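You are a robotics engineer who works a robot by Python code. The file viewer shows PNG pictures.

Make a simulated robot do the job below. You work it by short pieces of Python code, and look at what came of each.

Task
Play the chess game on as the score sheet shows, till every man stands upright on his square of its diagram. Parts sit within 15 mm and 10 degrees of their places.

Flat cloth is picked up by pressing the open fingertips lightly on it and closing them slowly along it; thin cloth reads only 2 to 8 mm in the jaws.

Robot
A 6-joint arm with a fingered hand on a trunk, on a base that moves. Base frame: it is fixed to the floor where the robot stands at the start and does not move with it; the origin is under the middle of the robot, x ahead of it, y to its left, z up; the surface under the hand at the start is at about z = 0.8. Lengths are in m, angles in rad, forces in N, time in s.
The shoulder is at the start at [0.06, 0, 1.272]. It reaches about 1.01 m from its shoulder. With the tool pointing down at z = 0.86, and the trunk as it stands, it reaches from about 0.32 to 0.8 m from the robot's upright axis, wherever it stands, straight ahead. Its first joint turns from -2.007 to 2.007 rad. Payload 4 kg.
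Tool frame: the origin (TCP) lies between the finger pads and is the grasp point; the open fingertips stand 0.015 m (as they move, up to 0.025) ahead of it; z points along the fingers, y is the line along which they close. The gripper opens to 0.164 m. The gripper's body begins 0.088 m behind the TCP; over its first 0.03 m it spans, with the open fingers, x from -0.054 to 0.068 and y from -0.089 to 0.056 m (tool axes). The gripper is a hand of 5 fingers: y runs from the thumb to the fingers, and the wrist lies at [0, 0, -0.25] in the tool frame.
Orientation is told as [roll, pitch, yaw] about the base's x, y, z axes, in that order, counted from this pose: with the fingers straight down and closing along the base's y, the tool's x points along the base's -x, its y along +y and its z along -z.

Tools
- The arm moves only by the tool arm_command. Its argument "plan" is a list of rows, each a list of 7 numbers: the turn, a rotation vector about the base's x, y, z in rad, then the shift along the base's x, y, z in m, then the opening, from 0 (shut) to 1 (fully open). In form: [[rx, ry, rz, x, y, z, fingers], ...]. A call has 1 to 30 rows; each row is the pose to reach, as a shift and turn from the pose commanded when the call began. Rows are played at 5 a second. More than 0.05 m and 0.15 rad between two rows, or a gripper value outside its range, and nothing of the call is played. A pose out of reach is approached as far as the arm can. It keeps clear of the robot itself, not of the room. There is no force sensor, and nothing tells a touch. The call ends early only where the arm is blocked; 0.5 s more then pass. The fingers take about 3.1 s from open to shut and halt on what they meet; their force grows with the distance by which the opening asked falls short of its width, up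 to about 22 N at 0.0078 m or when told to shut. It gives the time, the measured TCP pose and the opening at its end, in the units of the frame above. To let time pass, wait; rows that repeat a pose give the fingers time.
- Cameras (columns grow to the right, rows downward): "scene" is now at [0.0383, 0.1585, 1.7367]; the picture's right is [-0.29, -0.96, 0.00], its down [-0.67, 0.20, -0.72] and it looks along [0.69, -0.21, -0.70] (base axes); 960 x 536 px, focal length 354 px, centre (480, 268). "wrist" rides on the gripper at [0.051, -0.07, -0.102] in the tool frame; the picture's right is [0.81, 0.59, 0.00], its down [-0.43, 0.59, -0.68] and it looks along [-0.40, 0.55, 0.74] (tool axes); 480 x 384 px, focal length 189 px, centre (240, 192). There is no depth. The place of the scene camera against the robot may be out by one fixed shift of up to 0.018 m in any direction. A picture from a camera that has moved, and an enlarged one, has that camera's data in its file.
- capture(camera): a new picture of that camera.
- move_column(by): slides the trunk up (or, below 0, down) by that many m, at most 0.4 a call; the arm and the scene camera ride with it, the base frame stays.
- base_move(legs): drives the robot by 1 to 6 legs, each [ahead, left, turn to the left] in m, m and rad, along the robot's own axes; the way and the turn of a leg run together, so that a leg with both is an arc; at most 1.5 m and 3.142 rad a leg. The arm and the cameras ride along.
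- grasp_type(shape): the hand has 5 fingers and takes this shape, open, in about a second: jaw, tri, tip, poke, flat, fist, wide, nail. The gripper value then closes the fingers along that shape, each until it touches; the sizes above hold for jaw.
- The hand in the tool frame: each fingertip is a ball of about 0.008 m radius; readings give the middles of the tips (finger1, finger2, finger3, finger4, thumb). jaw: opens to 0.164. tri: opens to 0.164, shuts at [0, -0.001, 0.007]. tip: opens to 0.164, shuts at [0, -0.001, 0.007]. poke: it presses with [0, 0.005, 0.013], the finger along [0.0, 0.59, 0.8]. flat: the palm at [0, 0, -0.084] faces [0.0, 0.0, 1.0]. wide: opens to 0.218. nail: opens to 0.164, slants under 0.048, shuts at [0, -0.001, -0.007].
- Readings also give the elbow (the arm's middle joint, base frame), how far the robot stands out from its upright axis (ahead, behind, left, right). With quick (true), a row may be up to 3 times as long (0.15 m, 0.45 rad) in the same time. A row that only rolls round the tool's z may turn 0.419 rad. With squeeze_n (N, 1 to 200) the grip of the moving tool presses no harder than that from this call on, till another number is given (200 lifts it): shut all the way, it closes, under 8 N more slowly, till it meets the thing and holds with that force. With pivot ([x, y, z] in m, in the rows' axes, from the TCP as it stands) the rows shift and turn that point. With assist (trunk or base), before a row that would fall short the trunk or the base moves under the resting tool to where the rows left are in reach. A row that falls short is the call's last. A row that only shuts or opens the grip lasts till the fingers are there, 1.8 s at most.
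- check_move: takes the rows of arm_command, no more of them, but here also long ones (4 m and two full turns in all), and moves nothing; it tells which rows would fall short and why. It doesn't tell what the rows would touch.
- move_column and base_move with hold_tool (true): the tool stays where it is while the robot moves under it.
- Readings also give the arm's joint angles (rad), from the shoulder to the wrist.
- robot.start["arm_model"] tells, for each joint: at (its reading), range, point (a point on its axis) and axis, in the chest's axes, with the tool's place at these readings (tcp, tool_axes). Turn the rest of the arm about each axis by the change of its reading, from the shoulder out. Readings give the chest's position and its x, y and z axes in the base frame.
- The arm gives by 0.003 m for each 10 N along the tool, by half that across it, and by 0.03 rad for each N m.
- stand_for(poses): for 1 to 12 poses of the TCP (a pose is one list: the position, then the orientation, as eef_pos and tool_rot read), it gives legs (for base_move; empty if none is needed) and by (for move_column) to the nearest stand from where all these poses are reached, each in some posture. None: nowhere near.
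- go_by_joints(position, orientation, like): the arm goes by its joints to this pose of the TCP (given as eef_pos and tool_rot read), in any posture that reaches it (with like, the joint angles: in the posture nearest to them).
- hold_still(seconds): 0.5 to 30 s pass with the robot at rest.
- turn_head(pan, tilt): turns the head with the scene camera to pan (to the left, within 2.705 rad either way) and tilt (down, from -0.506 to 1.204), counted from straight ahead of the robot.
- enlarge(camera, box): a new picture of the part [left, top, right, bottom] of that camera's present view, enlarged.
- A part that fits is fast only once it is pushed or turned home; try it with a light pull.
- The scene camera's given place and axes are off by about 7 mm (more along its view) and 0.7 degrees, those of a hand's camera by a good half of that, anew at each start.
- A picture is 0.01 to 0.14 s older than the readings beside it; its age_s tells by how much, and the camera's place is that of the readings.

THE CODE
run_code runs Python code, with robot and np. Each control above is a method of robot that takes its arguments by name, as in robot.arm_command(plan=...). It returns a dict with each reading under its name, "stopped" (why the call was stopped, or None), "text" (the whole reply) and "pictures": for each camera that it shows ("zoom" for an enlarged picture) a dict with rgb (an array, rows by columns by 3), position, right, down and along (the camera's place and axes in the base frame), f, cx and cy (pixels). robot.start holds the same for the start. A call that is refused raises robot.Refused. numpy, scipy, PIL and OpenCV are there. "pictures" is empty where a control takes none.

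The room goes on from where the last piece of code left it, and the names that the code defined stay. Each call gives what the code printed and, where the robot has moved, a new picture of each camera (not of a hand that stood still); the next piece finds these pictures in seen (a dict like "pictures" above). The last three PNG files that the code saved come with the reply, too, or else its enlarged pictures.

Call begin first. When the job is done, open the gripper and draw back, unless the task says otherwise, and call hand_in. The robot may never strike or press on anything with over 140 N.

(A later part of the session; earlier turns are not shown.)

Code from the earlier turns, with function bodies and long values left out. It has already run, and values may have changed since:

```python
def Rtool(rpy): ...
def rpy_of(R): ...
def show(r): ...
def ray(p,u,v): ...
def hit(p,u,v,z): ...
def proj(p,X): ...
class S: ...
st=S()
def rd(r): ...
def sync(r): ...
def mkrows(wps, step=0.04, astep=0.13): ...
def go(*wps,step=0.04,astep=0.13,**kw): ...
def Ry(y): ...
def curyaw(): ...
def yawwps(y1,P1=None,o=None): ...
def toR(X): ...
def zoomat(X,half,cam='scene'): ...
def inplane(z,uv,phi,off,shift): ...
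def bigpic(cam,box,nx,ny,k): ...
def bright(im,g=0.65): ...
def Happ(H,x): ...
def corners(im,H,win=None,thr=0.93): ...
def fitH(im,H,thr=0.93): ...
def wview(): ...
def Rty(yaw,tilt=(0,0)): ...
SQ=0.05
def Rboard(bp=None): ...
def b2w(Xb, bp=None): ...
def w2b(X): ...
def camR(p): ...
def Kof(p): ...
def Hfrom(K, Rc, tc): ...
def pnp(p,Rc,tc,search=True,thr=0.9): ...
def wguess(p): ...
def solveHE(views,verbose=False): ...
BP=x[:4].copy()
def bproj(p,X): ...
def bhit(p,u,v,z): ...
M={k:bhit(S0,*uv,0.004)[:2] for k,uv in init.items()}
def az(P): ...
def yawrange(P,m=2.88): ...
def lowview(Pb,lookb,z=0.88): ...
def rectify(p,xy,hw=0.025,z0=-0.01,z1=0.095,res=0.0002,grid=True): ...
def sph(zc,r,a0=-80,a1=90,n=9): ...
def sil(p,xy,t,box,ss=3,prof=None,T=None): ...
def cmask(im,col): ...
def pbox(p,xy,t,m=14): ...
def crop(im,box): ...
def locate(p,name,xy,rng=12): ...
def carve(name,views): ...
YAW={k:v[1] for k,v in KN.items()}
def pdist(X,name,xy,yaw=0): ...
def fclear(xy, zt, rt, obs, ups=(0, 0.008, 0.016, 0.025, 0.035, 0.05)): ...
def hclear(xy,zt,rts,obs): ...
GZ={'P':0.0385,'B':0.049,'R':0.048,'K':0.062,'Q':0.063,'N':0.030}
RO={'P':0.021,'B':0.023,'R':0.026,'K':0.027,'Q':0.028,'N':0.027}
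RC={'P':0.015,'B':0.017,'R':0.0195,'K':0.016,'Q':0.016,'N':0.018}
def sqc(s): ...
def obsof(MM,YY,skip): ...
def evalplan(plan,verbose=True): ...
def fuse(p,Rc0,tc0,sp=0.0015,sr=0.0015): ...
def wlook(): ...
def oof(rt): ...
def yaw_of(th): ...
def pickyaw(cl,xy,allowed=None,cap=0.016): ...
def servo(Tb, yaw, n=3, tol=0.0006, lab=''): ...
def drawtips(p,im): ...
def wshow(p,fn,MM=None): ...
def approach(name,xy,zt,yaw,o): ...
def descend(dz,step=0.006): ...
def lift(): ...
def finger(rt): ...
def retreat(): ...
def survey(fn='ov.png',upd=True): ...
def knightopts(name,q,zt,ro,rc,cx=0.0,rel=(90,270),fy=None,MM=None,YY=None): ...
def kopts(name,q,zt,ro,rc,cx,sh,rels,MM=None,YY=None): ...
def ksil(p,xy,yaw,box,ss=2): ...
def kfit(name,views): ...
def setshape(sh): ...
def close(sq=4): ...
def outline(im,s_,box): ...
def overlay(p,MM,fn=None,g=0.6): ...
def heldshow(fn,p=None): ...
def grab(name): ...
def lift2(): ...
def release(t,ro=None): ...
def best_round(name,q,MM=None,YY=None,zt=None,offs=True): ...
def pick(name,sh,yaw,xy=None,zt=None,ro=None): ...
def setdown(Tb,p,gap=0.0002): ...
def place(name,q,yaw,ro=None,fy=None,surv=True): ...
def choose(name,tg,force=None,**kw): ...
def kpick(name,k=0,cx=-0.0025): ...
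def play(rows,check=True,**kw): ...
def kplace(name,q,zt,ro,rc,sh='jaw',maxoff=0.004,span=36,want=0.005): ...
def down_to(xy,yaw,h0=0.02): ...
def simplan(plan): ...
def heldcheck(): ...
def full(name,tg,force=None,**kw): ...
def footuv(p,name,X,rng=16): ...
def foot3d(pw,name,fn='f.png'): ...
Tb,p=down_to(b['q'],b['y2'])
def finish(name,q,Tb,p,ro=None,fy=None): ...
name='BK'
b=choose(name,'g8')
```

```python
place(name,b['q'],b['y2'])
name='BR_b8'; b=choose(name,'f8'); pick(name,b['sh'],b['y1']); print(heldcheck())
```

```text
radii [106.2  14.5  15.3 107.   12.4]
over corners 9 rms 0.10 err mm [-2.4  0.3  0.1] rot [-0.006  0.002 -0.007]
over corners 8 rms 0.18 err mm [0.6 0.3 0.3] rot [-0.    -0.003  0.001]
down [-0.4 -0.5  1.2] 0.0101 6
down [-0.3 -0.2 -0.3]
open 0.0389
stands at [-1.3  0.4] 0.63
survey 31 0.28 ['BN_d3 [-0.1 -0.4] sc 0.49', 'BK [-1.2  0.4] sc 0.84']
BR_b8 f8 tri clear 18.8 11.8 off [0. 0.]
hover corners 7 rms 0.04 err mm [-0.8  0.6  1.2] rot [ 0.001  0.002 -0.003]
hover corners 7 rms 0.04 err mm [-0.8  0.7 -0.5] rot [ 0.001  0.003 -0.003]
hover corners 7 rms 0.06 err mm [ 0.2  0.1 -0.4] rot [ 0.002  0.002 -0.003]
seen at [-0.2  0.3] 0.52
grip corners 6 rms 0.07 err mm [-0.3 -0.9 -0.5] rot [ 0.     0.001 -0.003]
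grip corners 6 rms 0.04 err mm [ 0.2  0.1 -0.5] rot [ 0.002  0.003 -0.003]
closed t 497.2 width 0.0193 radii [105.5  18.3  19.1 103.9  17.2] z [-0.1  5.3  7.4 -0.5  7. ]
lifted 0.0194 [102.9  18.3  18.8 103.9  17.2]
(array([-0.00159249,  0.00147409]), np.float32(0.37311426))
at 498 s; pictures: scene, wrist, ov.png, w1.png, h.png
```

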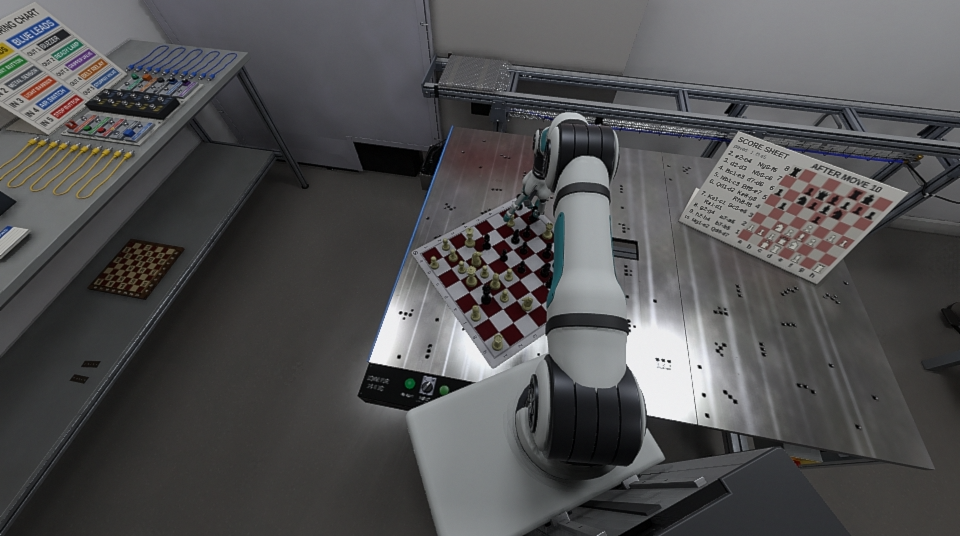

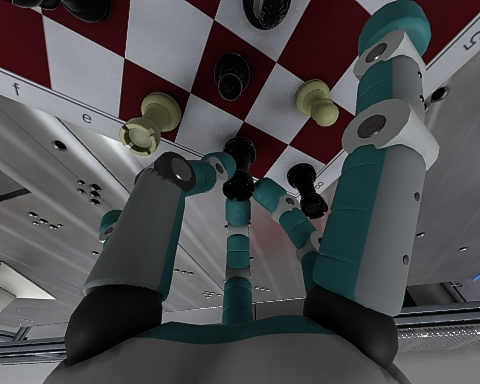

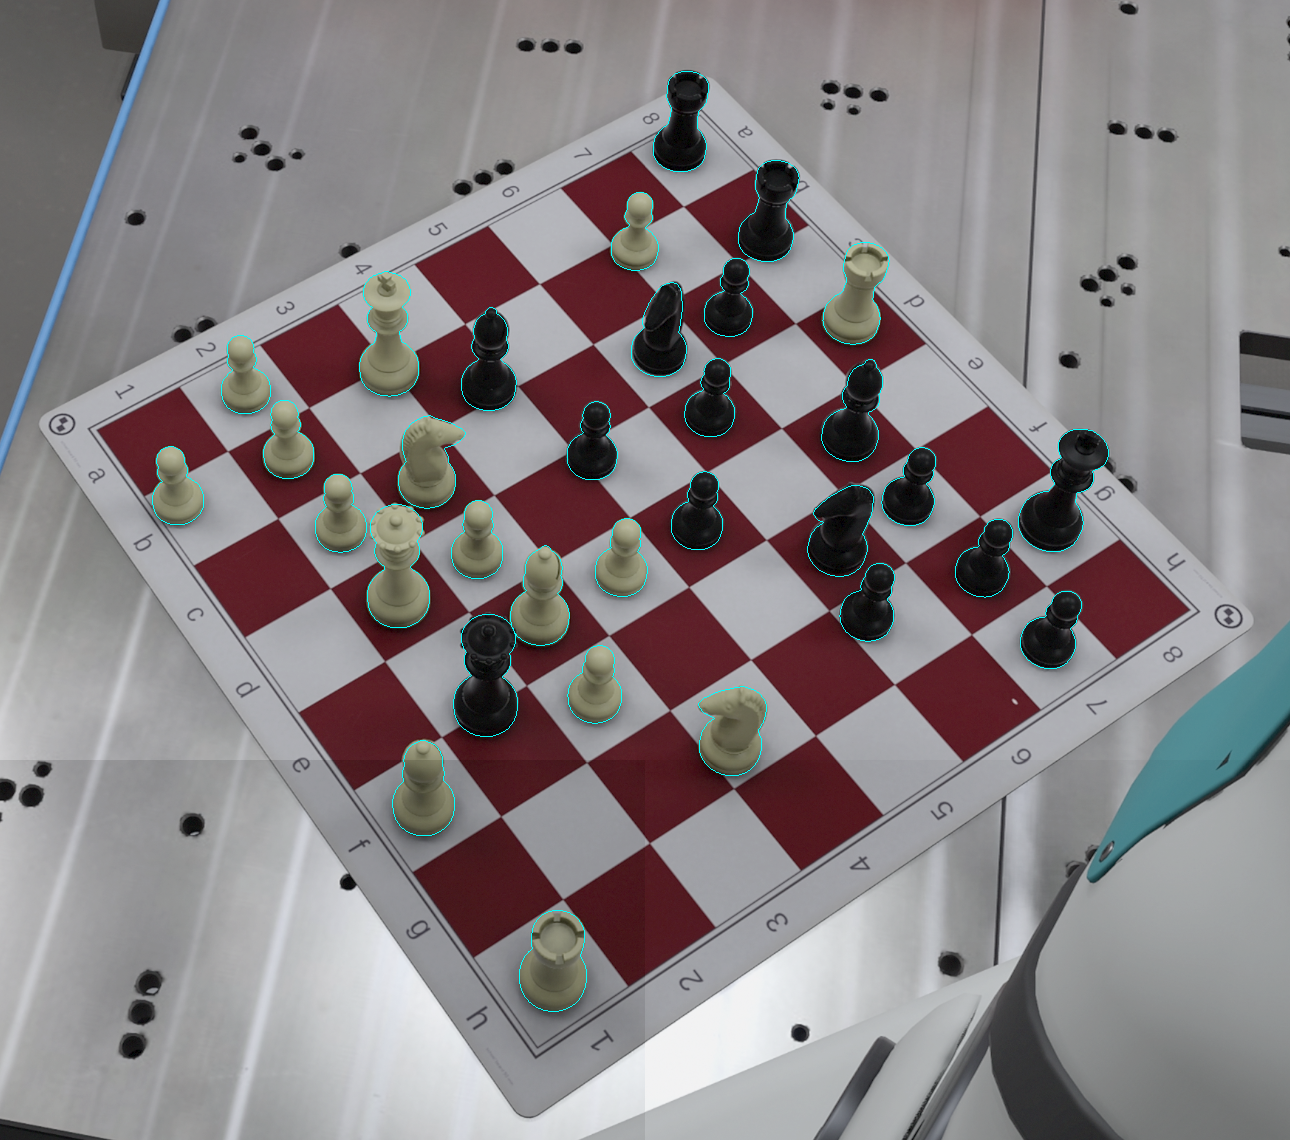

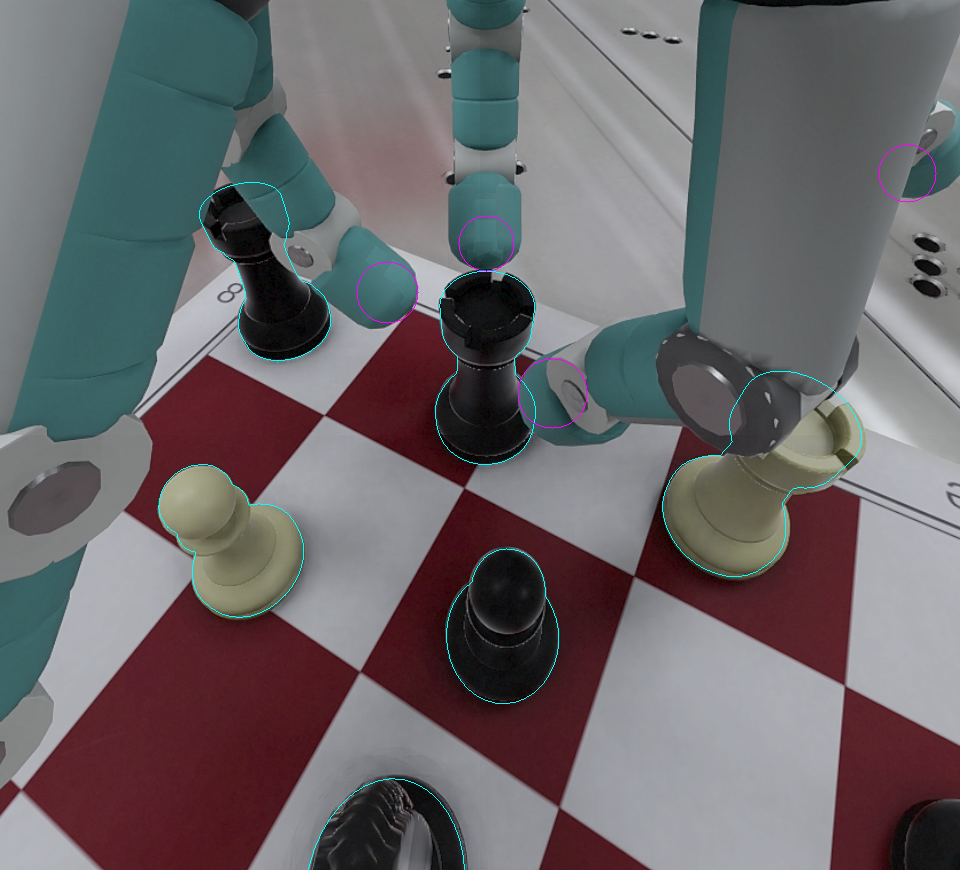

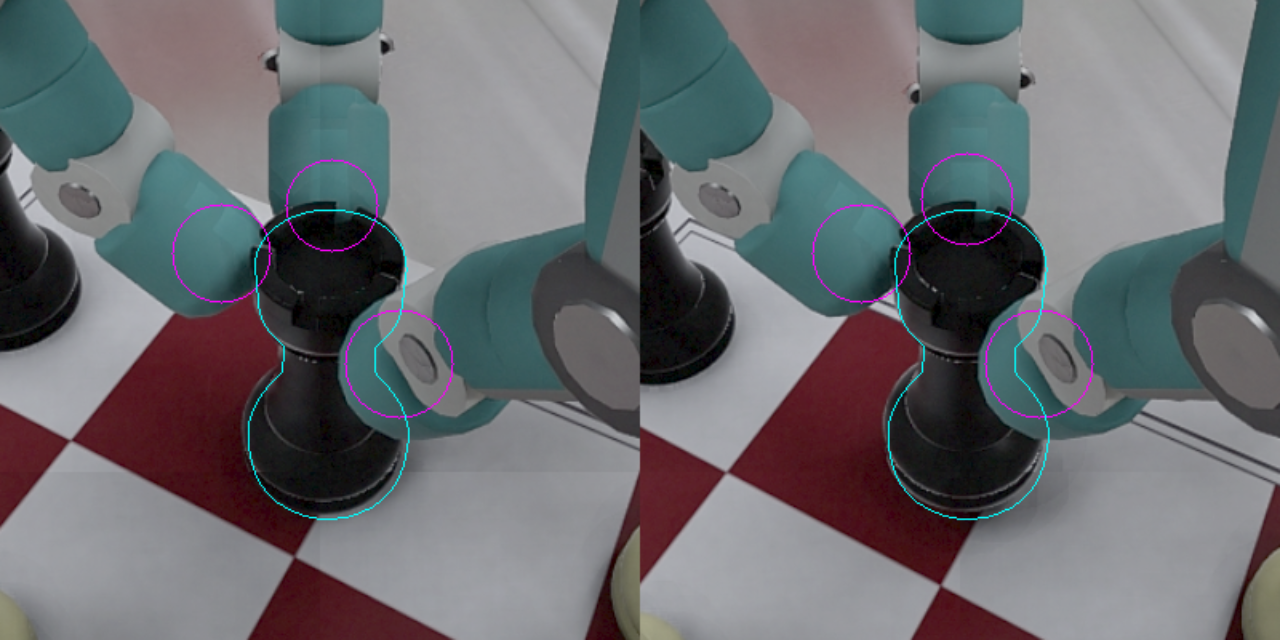

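```python
st.held['off']=st.held['off']+np.array([0,0.0015,0])
place(name,b['q'],b['y2'])
# look ahead: king c1 and rook d1
MM=dict(M)
for dk in [(0,0),(-0.004,0),(-0.004,-0.003)]:
    r1=best_round('WK',sqc('c1')+dk,offs=False); MM['WK']=sqc('c1')+dk
    r2=best_round('WR_c8',sqc('d1'),MM,YAW)
    print(dk,{k:(round(v['c1']*1000,1),round(v['c2']*1000,1)) for k,v in r1.items()},{k:(round(v['c2']*1000,1),(v['d']*1000).round()) for k,v in r2.items()})
```

```text
radii [101.1  18.6  18.7 103.9  16.1]
over corners 7 rms 0.12 err mm [-1.3 -0.  -1.2] rot [-0.004  0.004 -0.008]
over corners 7 rms 0.16 err mm [-0.1  0.3 -0.3] rot [0.005 0.    0.001]
down [ 0.2 -0.6 -0.6] 0.0195 6
open 0.0357
stands at [ 0.2 -0.2] 0.39
survey 31 0.28 ['BR_b8 [ 0.1 -1. ] sc 0.69', 'BN_d3 [-0.1 -0.5] sc 0.48']
(0, 0) {'jaw': (np.float64(14.8), np.float64(12.1)), 'tri': (np.float64(18.9), np.float64(11.2))} {'jaw': (np.float64(0.5), array([ 2., -2.])), 'tri': (np.float64(5.2), array([-0., -3.]))}
(-0.004, 0) {'jaw': (np.float64(14.8), np.float64(12.5)), 'tri': (np.float64(18.9), np.float64(12.5))} {'jaw': (np.float64(1.9), array([ 2., -2.])), 'tri': (np.float64(5.2), array([-0., -3.]))}
(-0.004, -0.003) {'jaw': (np.float64(14.8), np.float64(13.9)), 'tri': (np.float64(18.9), np.float64(13.6))} {'jaw': (np.float64(0.5), array([ 2., -2.])), 'tri': (np.float64(5.2), array([-0., -3.]))}
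at 512 s; pictures: scene, wrist, w2.png, ov.png
```

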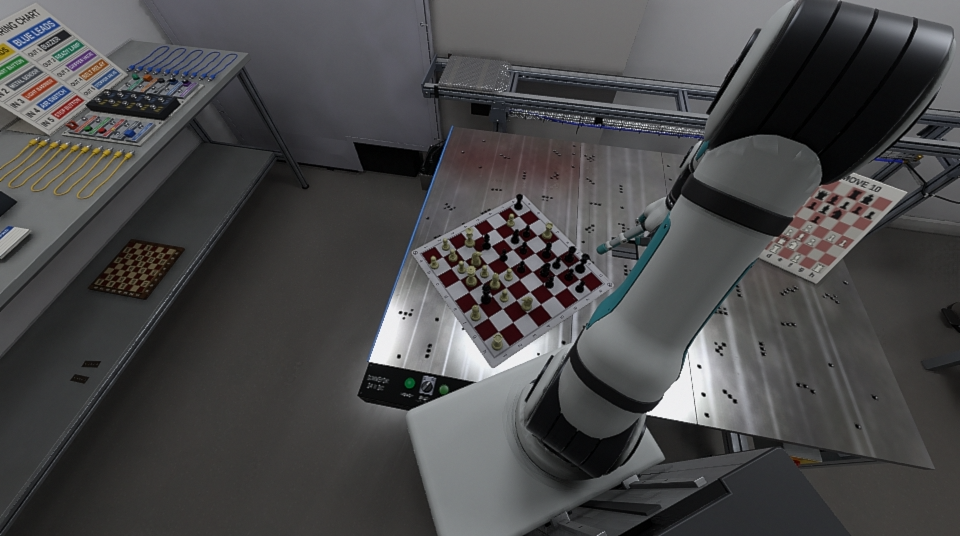

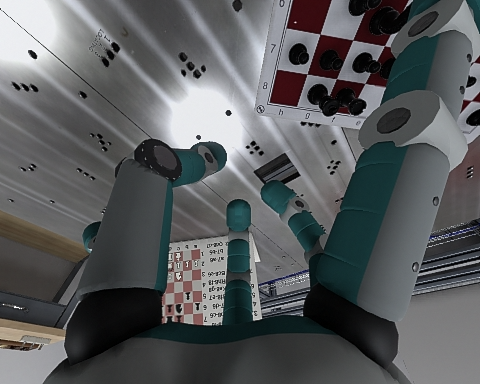

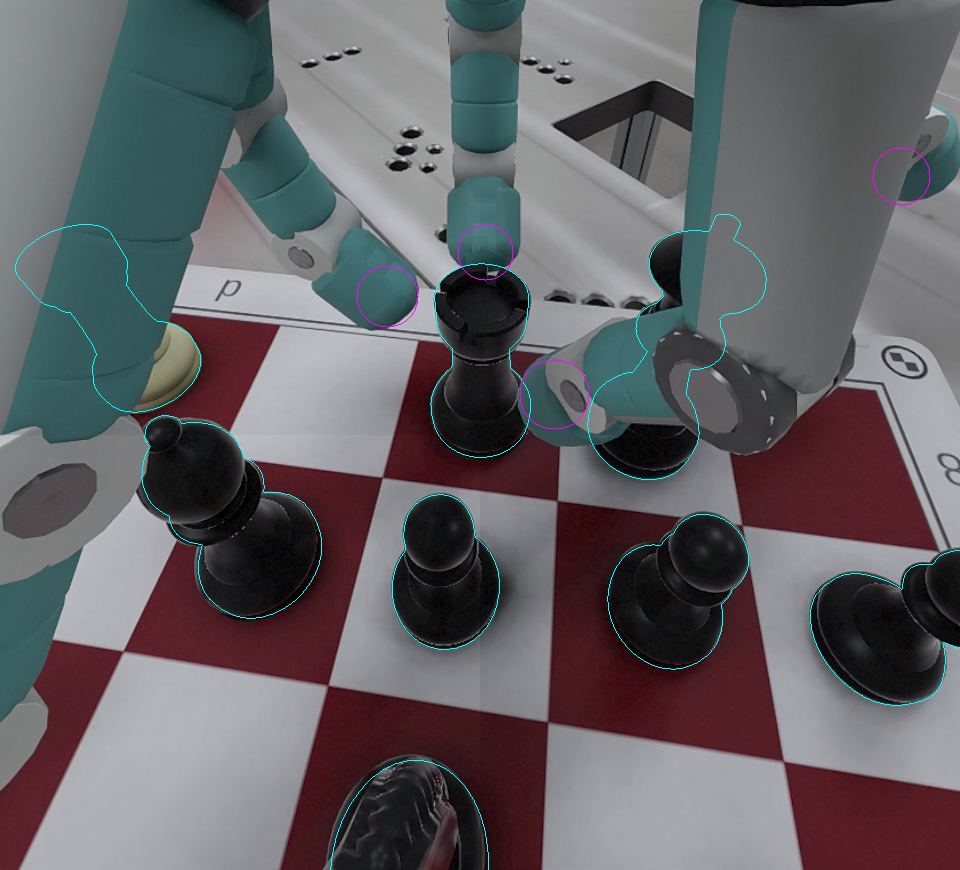

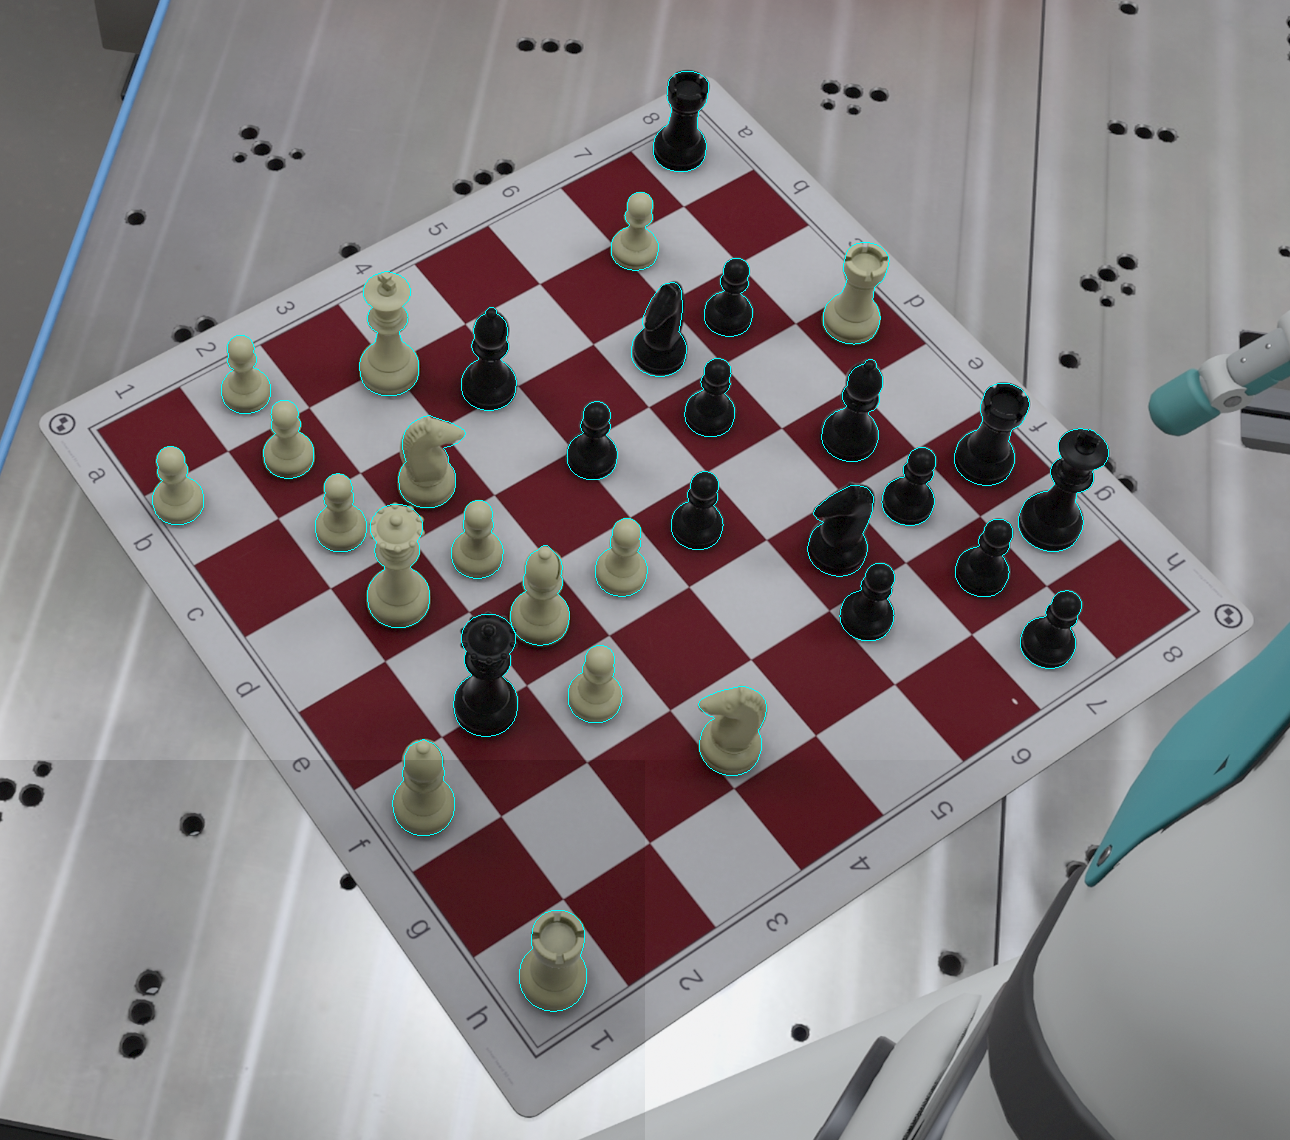

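```python
full('WK','c1',force='tri')
MM=dict(M); MM['BQ']=np.array([0.7,3.3])*SQ
r2=best_round('WR_c8',sqc('d1'),MM,YAW); print({k:(round(v['c2']*1000,1),(v['d']*1000).round()) for k,v in r2.items()})
r2=best_round('WR_c8',sqc('d1')); print({k:(round(v['c2']*1000,1),(v['d']*1000).round()) for k,v in r2.items()})
choose('BP_g6','a6')
```

```text
WK c1 tri clear 18.9 11.2 off [0. 0.]
hover corners 12 rms 0.11 err mm [-1.8  0.1  0.1] rot [-0.002  0.007  0.001]
hover corners 11 rms 0.14 err mm [ 0.6 -0.2  0.6] rot [ 0.002 -0.004 -0.005]
seen at [ 0.3 -0.1] 0.81
grip corners 7 rms 0.10 err mm [-0.3 -0.  -0.5] rot [ 0.001 -0.004 -0.004]
closed t 523.5 width 0.0089 radii [104.7  15.6  13.5 102.7  12.2] z [0.3 6.5 7.2 0.6 7.6]
lifted 0.0089 [102.4  15.6  13.5 102.7  12.2]
in hand [-1.6  0.5] 0.42
radii [102.4  14.7  13.5 102.7  12.2]
over corners 6 rms 0.04 err mm [-1.3  0.5  0.5] rot [-0.    -0.002 -0.001]
over corners 6 rms 0.03 err mm [-0.1 -0.2 -0.9] rot [-0.001 -0.001 -0.001]
over corners 6 rms 0.05 err mm [-0.4  0.1  0.1] rot [-0.001 -0.003 -0.001]
down [ 0.3 -0.7  0. ] 0.0091 5
open 0.0383
stands at [ 1.2 -3.4] 0.75
survey 31 0.27 ['WK [ 0.9 -3.1] sc 0.89', 'BN_h5 [0.6 0.4] sc 0.86', 'BN_d3 [-0.  -0.5] sc 0.46']
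{'jaw': (np.float64(-1.0), array([ 2., -2.])), 'tri': (np.float64(3.7), array([-0., -3.]))}
{'jaw': (np.float64(-1.0), array([ 2., -2.])), 'tri': (np.float64(5.2), array([-0., -3.]))}
BP_g6 a6 tri clear 13.8 17.7 off [0. 0.]
at 543 s; pictures: scene, wrist, h.png, w2.png, ov.png
```

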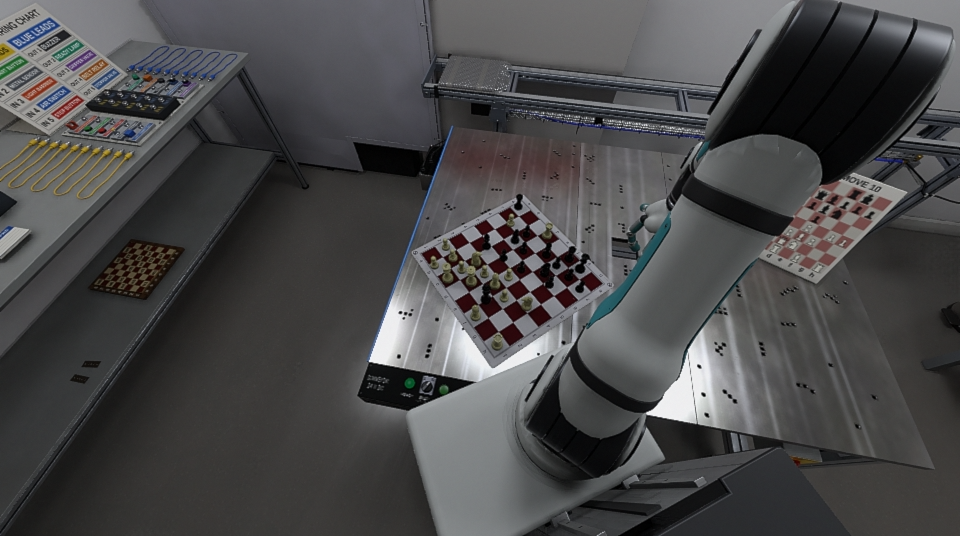

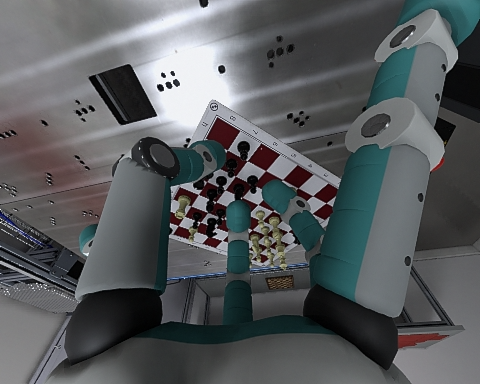

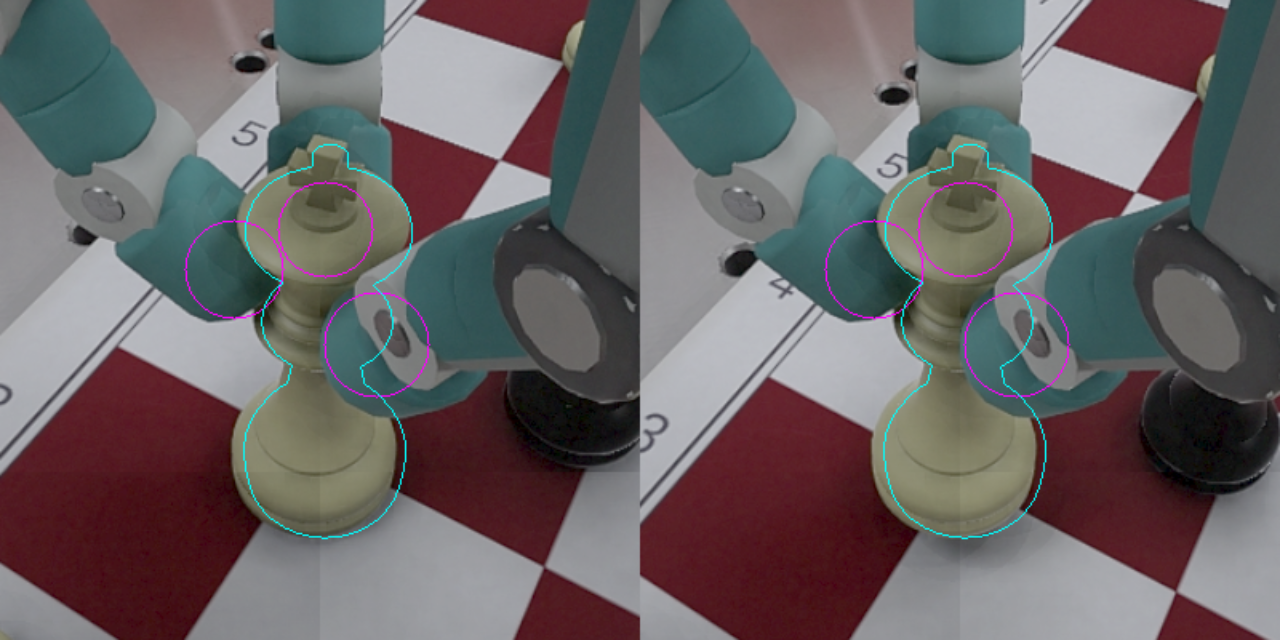

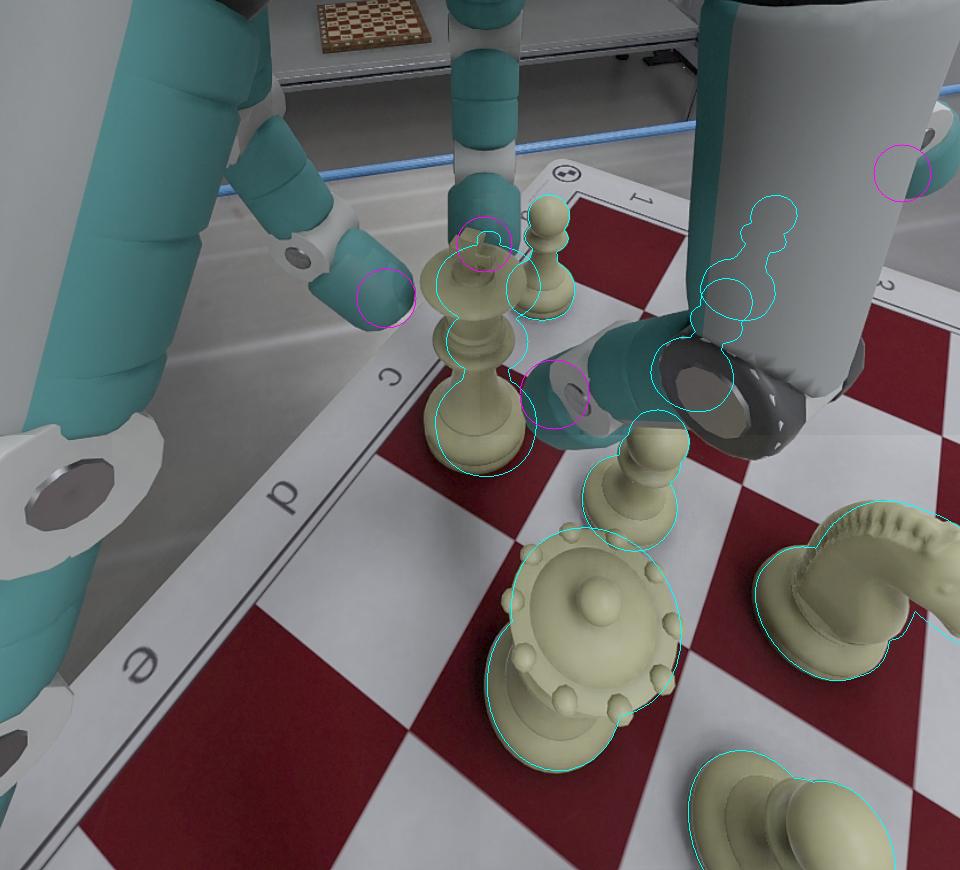

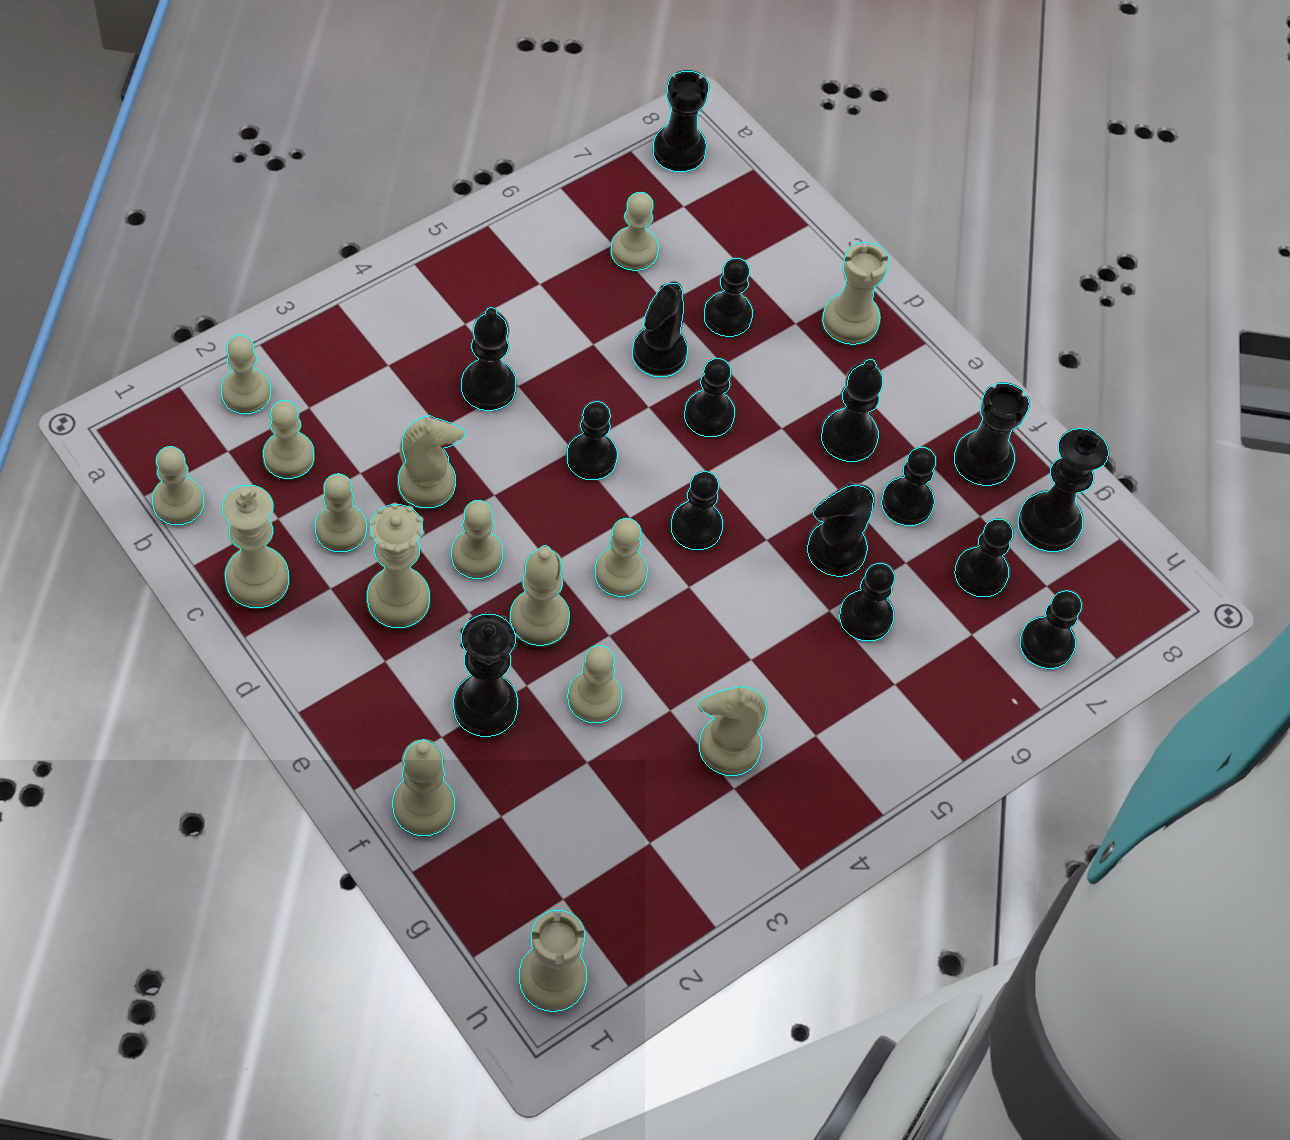

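```python
name='WR_c8'; GZ['R']=0.049; b=choose(name,'d1')
cl=hclear(b['q'],GZ['R'],(RO['R'],RC['R']),obsof(M,YAW,name))['tri']
th=int(round(np.degrees(b['y2']-BP[3]-np.pi/2)/2))%180; print(th*2,[round(cl[(th+k)%180]*1000,1) for k in range(-4,5)],cl.max(),cl.argmax()*2)
pick(name,b['sh'],b['y1']); print(heldcheck())
```

```text
WR_c8 d1 tri clear 17.6 5.4 off [-0. -3.]
270 [np.float64(1.3), np.float64(2.7), np.float64(4.2), np.float64(5.7), np.float64(6.9), np.float64(5.4), np.float64(3.9), np.float64(1.7), np.float64(-1.8)] 0.0068562150261887705 270
hover corners 8 rms 0.24 err mm [-2.4  1.7 -0.7] rot [-0.003 -0.002 -0.001]
hover corners 8 rms 0.25 err mm [ 0.2 -0.5 -0.5] rot [-0.003 -0.002 -0.001]
seen at [ 0.1 -0.3] 0.78
grip corners 6 rms 0.23 err mm [ 0.3 -1.   0.4] rot [-0.004 -0.002 -0.001]
grip corners 7 rms 0.24 err mm [-0.3  0.4 -0.7] rot [-0.003 -0.    -0.001]
closed t 552.4 width 0.0185 radii [102.5  17.9  18.6 103.2  16.8] z [ 1.2  7.1  6.6 -0.8  6.8]
lifted 0.0172 [102.7  14.1  12.9 103.2  12.4]
(array([ 0.00401224, -0.00200916]), np.float32(0.32689214))
at 554 s; pictures: scene, wrist, w1.png, h.png
```

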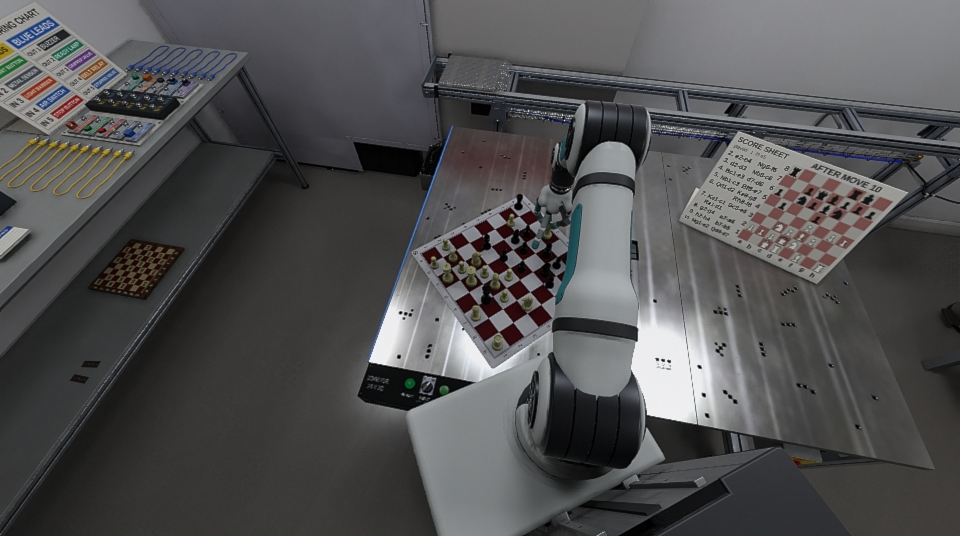

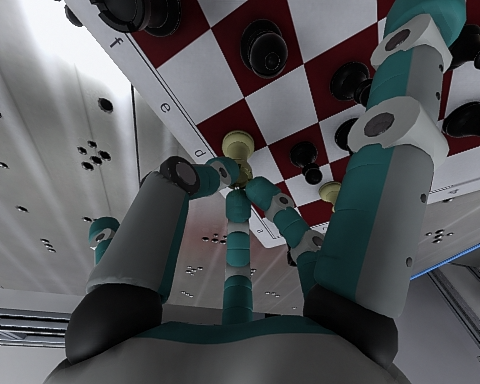

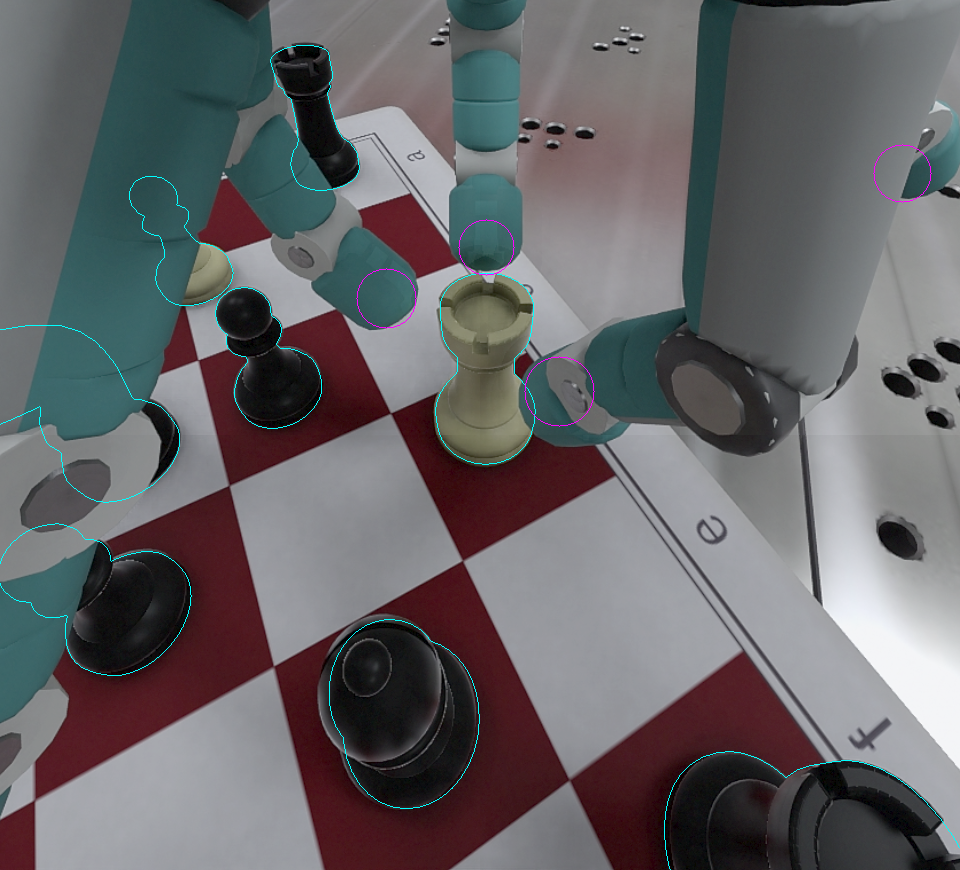

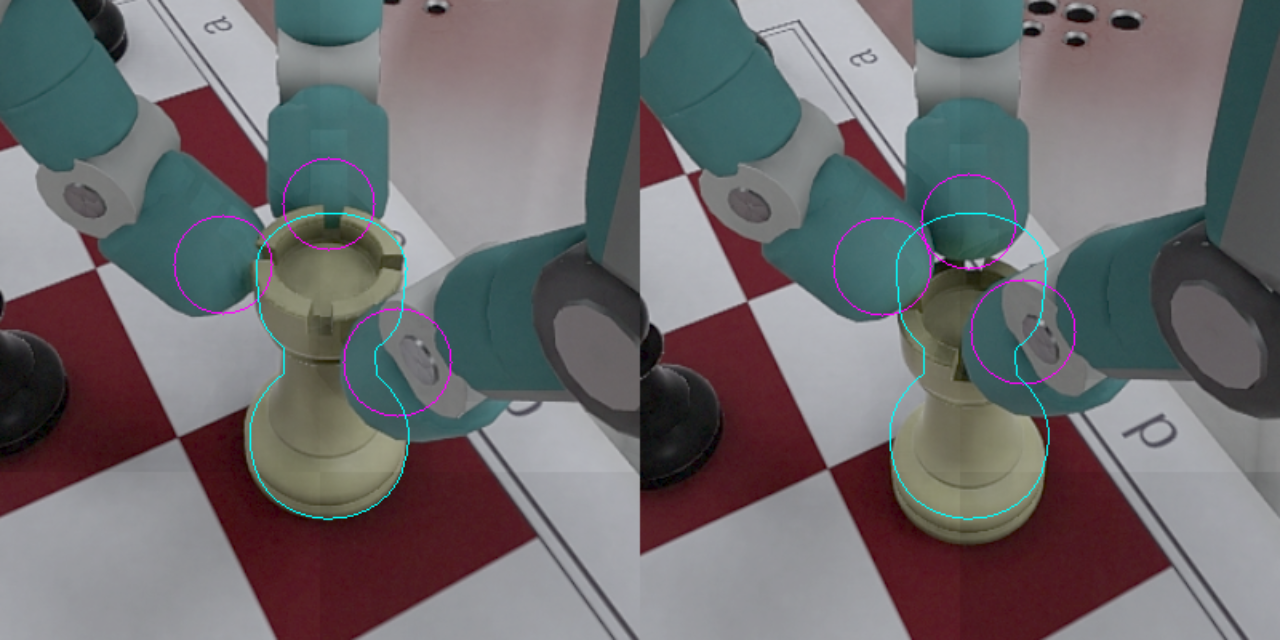

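```python
release('R'); go((st.P+[0,0,0.008],None,None,0.004),(None,None,None))
p=wlook(); d,sc=locate(p,name,M[name],20); print((d-M[name])*1000,sc); wshow(p,'w1.png'); M[name]=d
ob=obsof(M,YAW,name)
for zt in (0.047,0.045,0.043,0.040,0.037):
    row=[]
    for dd in [(0,-0.003),(0.002,-0.005),(0,-0.006),(0.003,-0.003)]:
        c_=hclear(sqc('d1')+dd,zt,(0.0245,0.016),ob)['tri']; c_=np.min([np.roll(c_,k) for k in (-1,0,1)],0); row.append((round(c_.max()*1000,1),int(c_.argmax()*2)))
    print(zt,row)
```

```text
open 0.0375
[-1.12434402 -0.06313576] 0.7680927
0.047 [(np.float64(5.1), 270), (np.float64(6.4), 272), (np.float64(6.9), 270), (np.float64(4.5), 272)]
0.045 [(np.float64(5.1), 270), (np.float64(6.4), 272), (np.float64(6.9), 270), (np.float64(4.5), 272)]
0.043 [(np.float64(5.3), 270), (np.float64(6.6), 272), (np.float64(7.1), 270), (np.float64(4.4), 272)]
0.04 [(np.float64(5.2), 270), (np.float64(6.4), 272), (np.float64(6.8), 270), (np.float64(4.4), 272)]
0.037 [(np.float64(4.2), 270), (np.float64(6.0), 272), (np.float64(6.7), 270), (np.float64(4.0), 272)]
at 556 s; pictures: scene, wrist, w1.png
```

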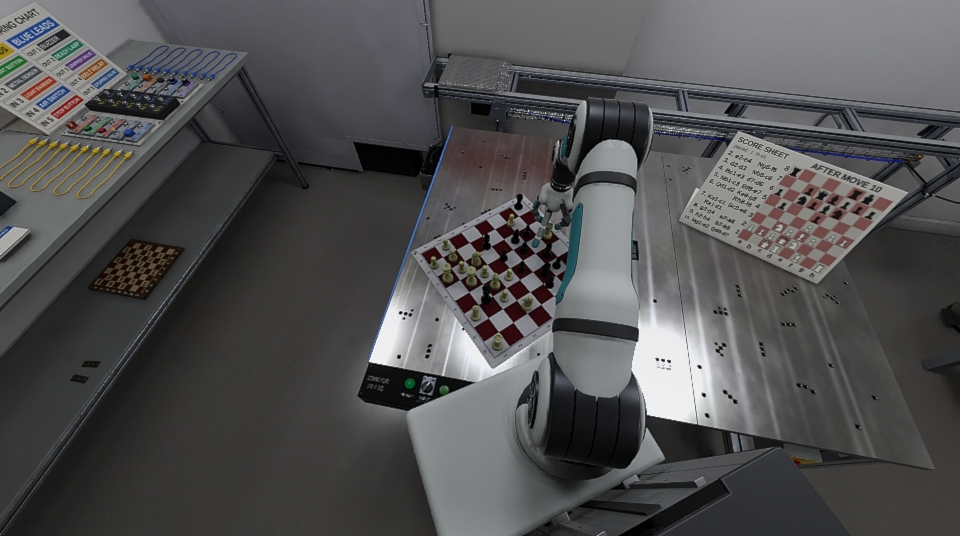

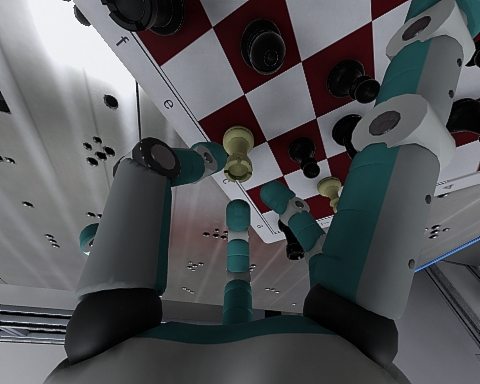

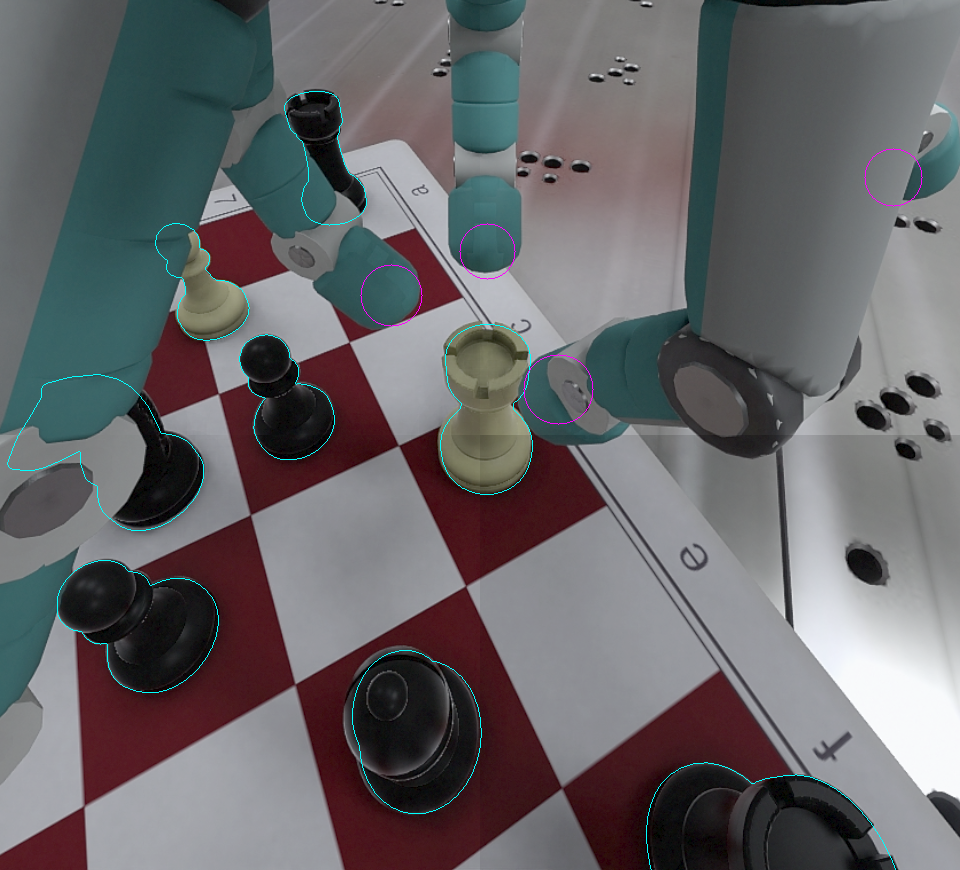

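```python
GZ['R']=0.0365
cl=hclear(M[name],GZ['R'],(RO['R'],0.015),ob)['tri']; y1=curyaw(); th=int(round(np.degrees(y1-BP[3]-np.pi/2)/2))%180
print([round(cl[(th+k)%180]*1000,1) for k in range(-2,3)])
y1,_,c1=pickyaw(cl,M[name]); print(y1,c1); assert c1>0.006
retreat()
pick(name,'tri',y1); print(heldcheck())
```

```text
[np.float64(13.1), np.float64(13.1), np.float64(12.5), np.float64(12.0), np.float64(11.6)]
0.7647462734910437 0.01686790250239361
hover corners 16 rms 0.15 err mm [-1.7  0.6 -0.3] rot [-0.001 -0.011  0.002]
hover corners 16 rms 0.17 err mm [ 0.1  0.7 -0.3] rot [-0.002  0.008 -0.006]
hover corners 15 rms 0.17 err mm [0.1 0.2 0.4] rot [ 0.002 -0.004  0.002]
seen at [ 0.4 -0.8] 0.71
grip corners 10 rms 0.18 err mm [-0.4 -1.3 -0.3] rot [ 0.002 -0.005  0.002]
grip corners 10 rms 0.21 err mm [ 0.6  0.1 -0.2] rot [ 0.002 -0.005  0.002]
closed t 569.0 width 0.0112 radii [102.9  15.3  11.7 103.6  13.4] z [1.  6.  7.5 0.5 7.1]
lifted 0.0112 [102.9  15.3  11.7 103.6  13.4]
(array([ 0.0015871 , -0.00207685]), np.float32(0.36362848))
at 570 s; pictures: scene, wrist, w1.png, h.png
```

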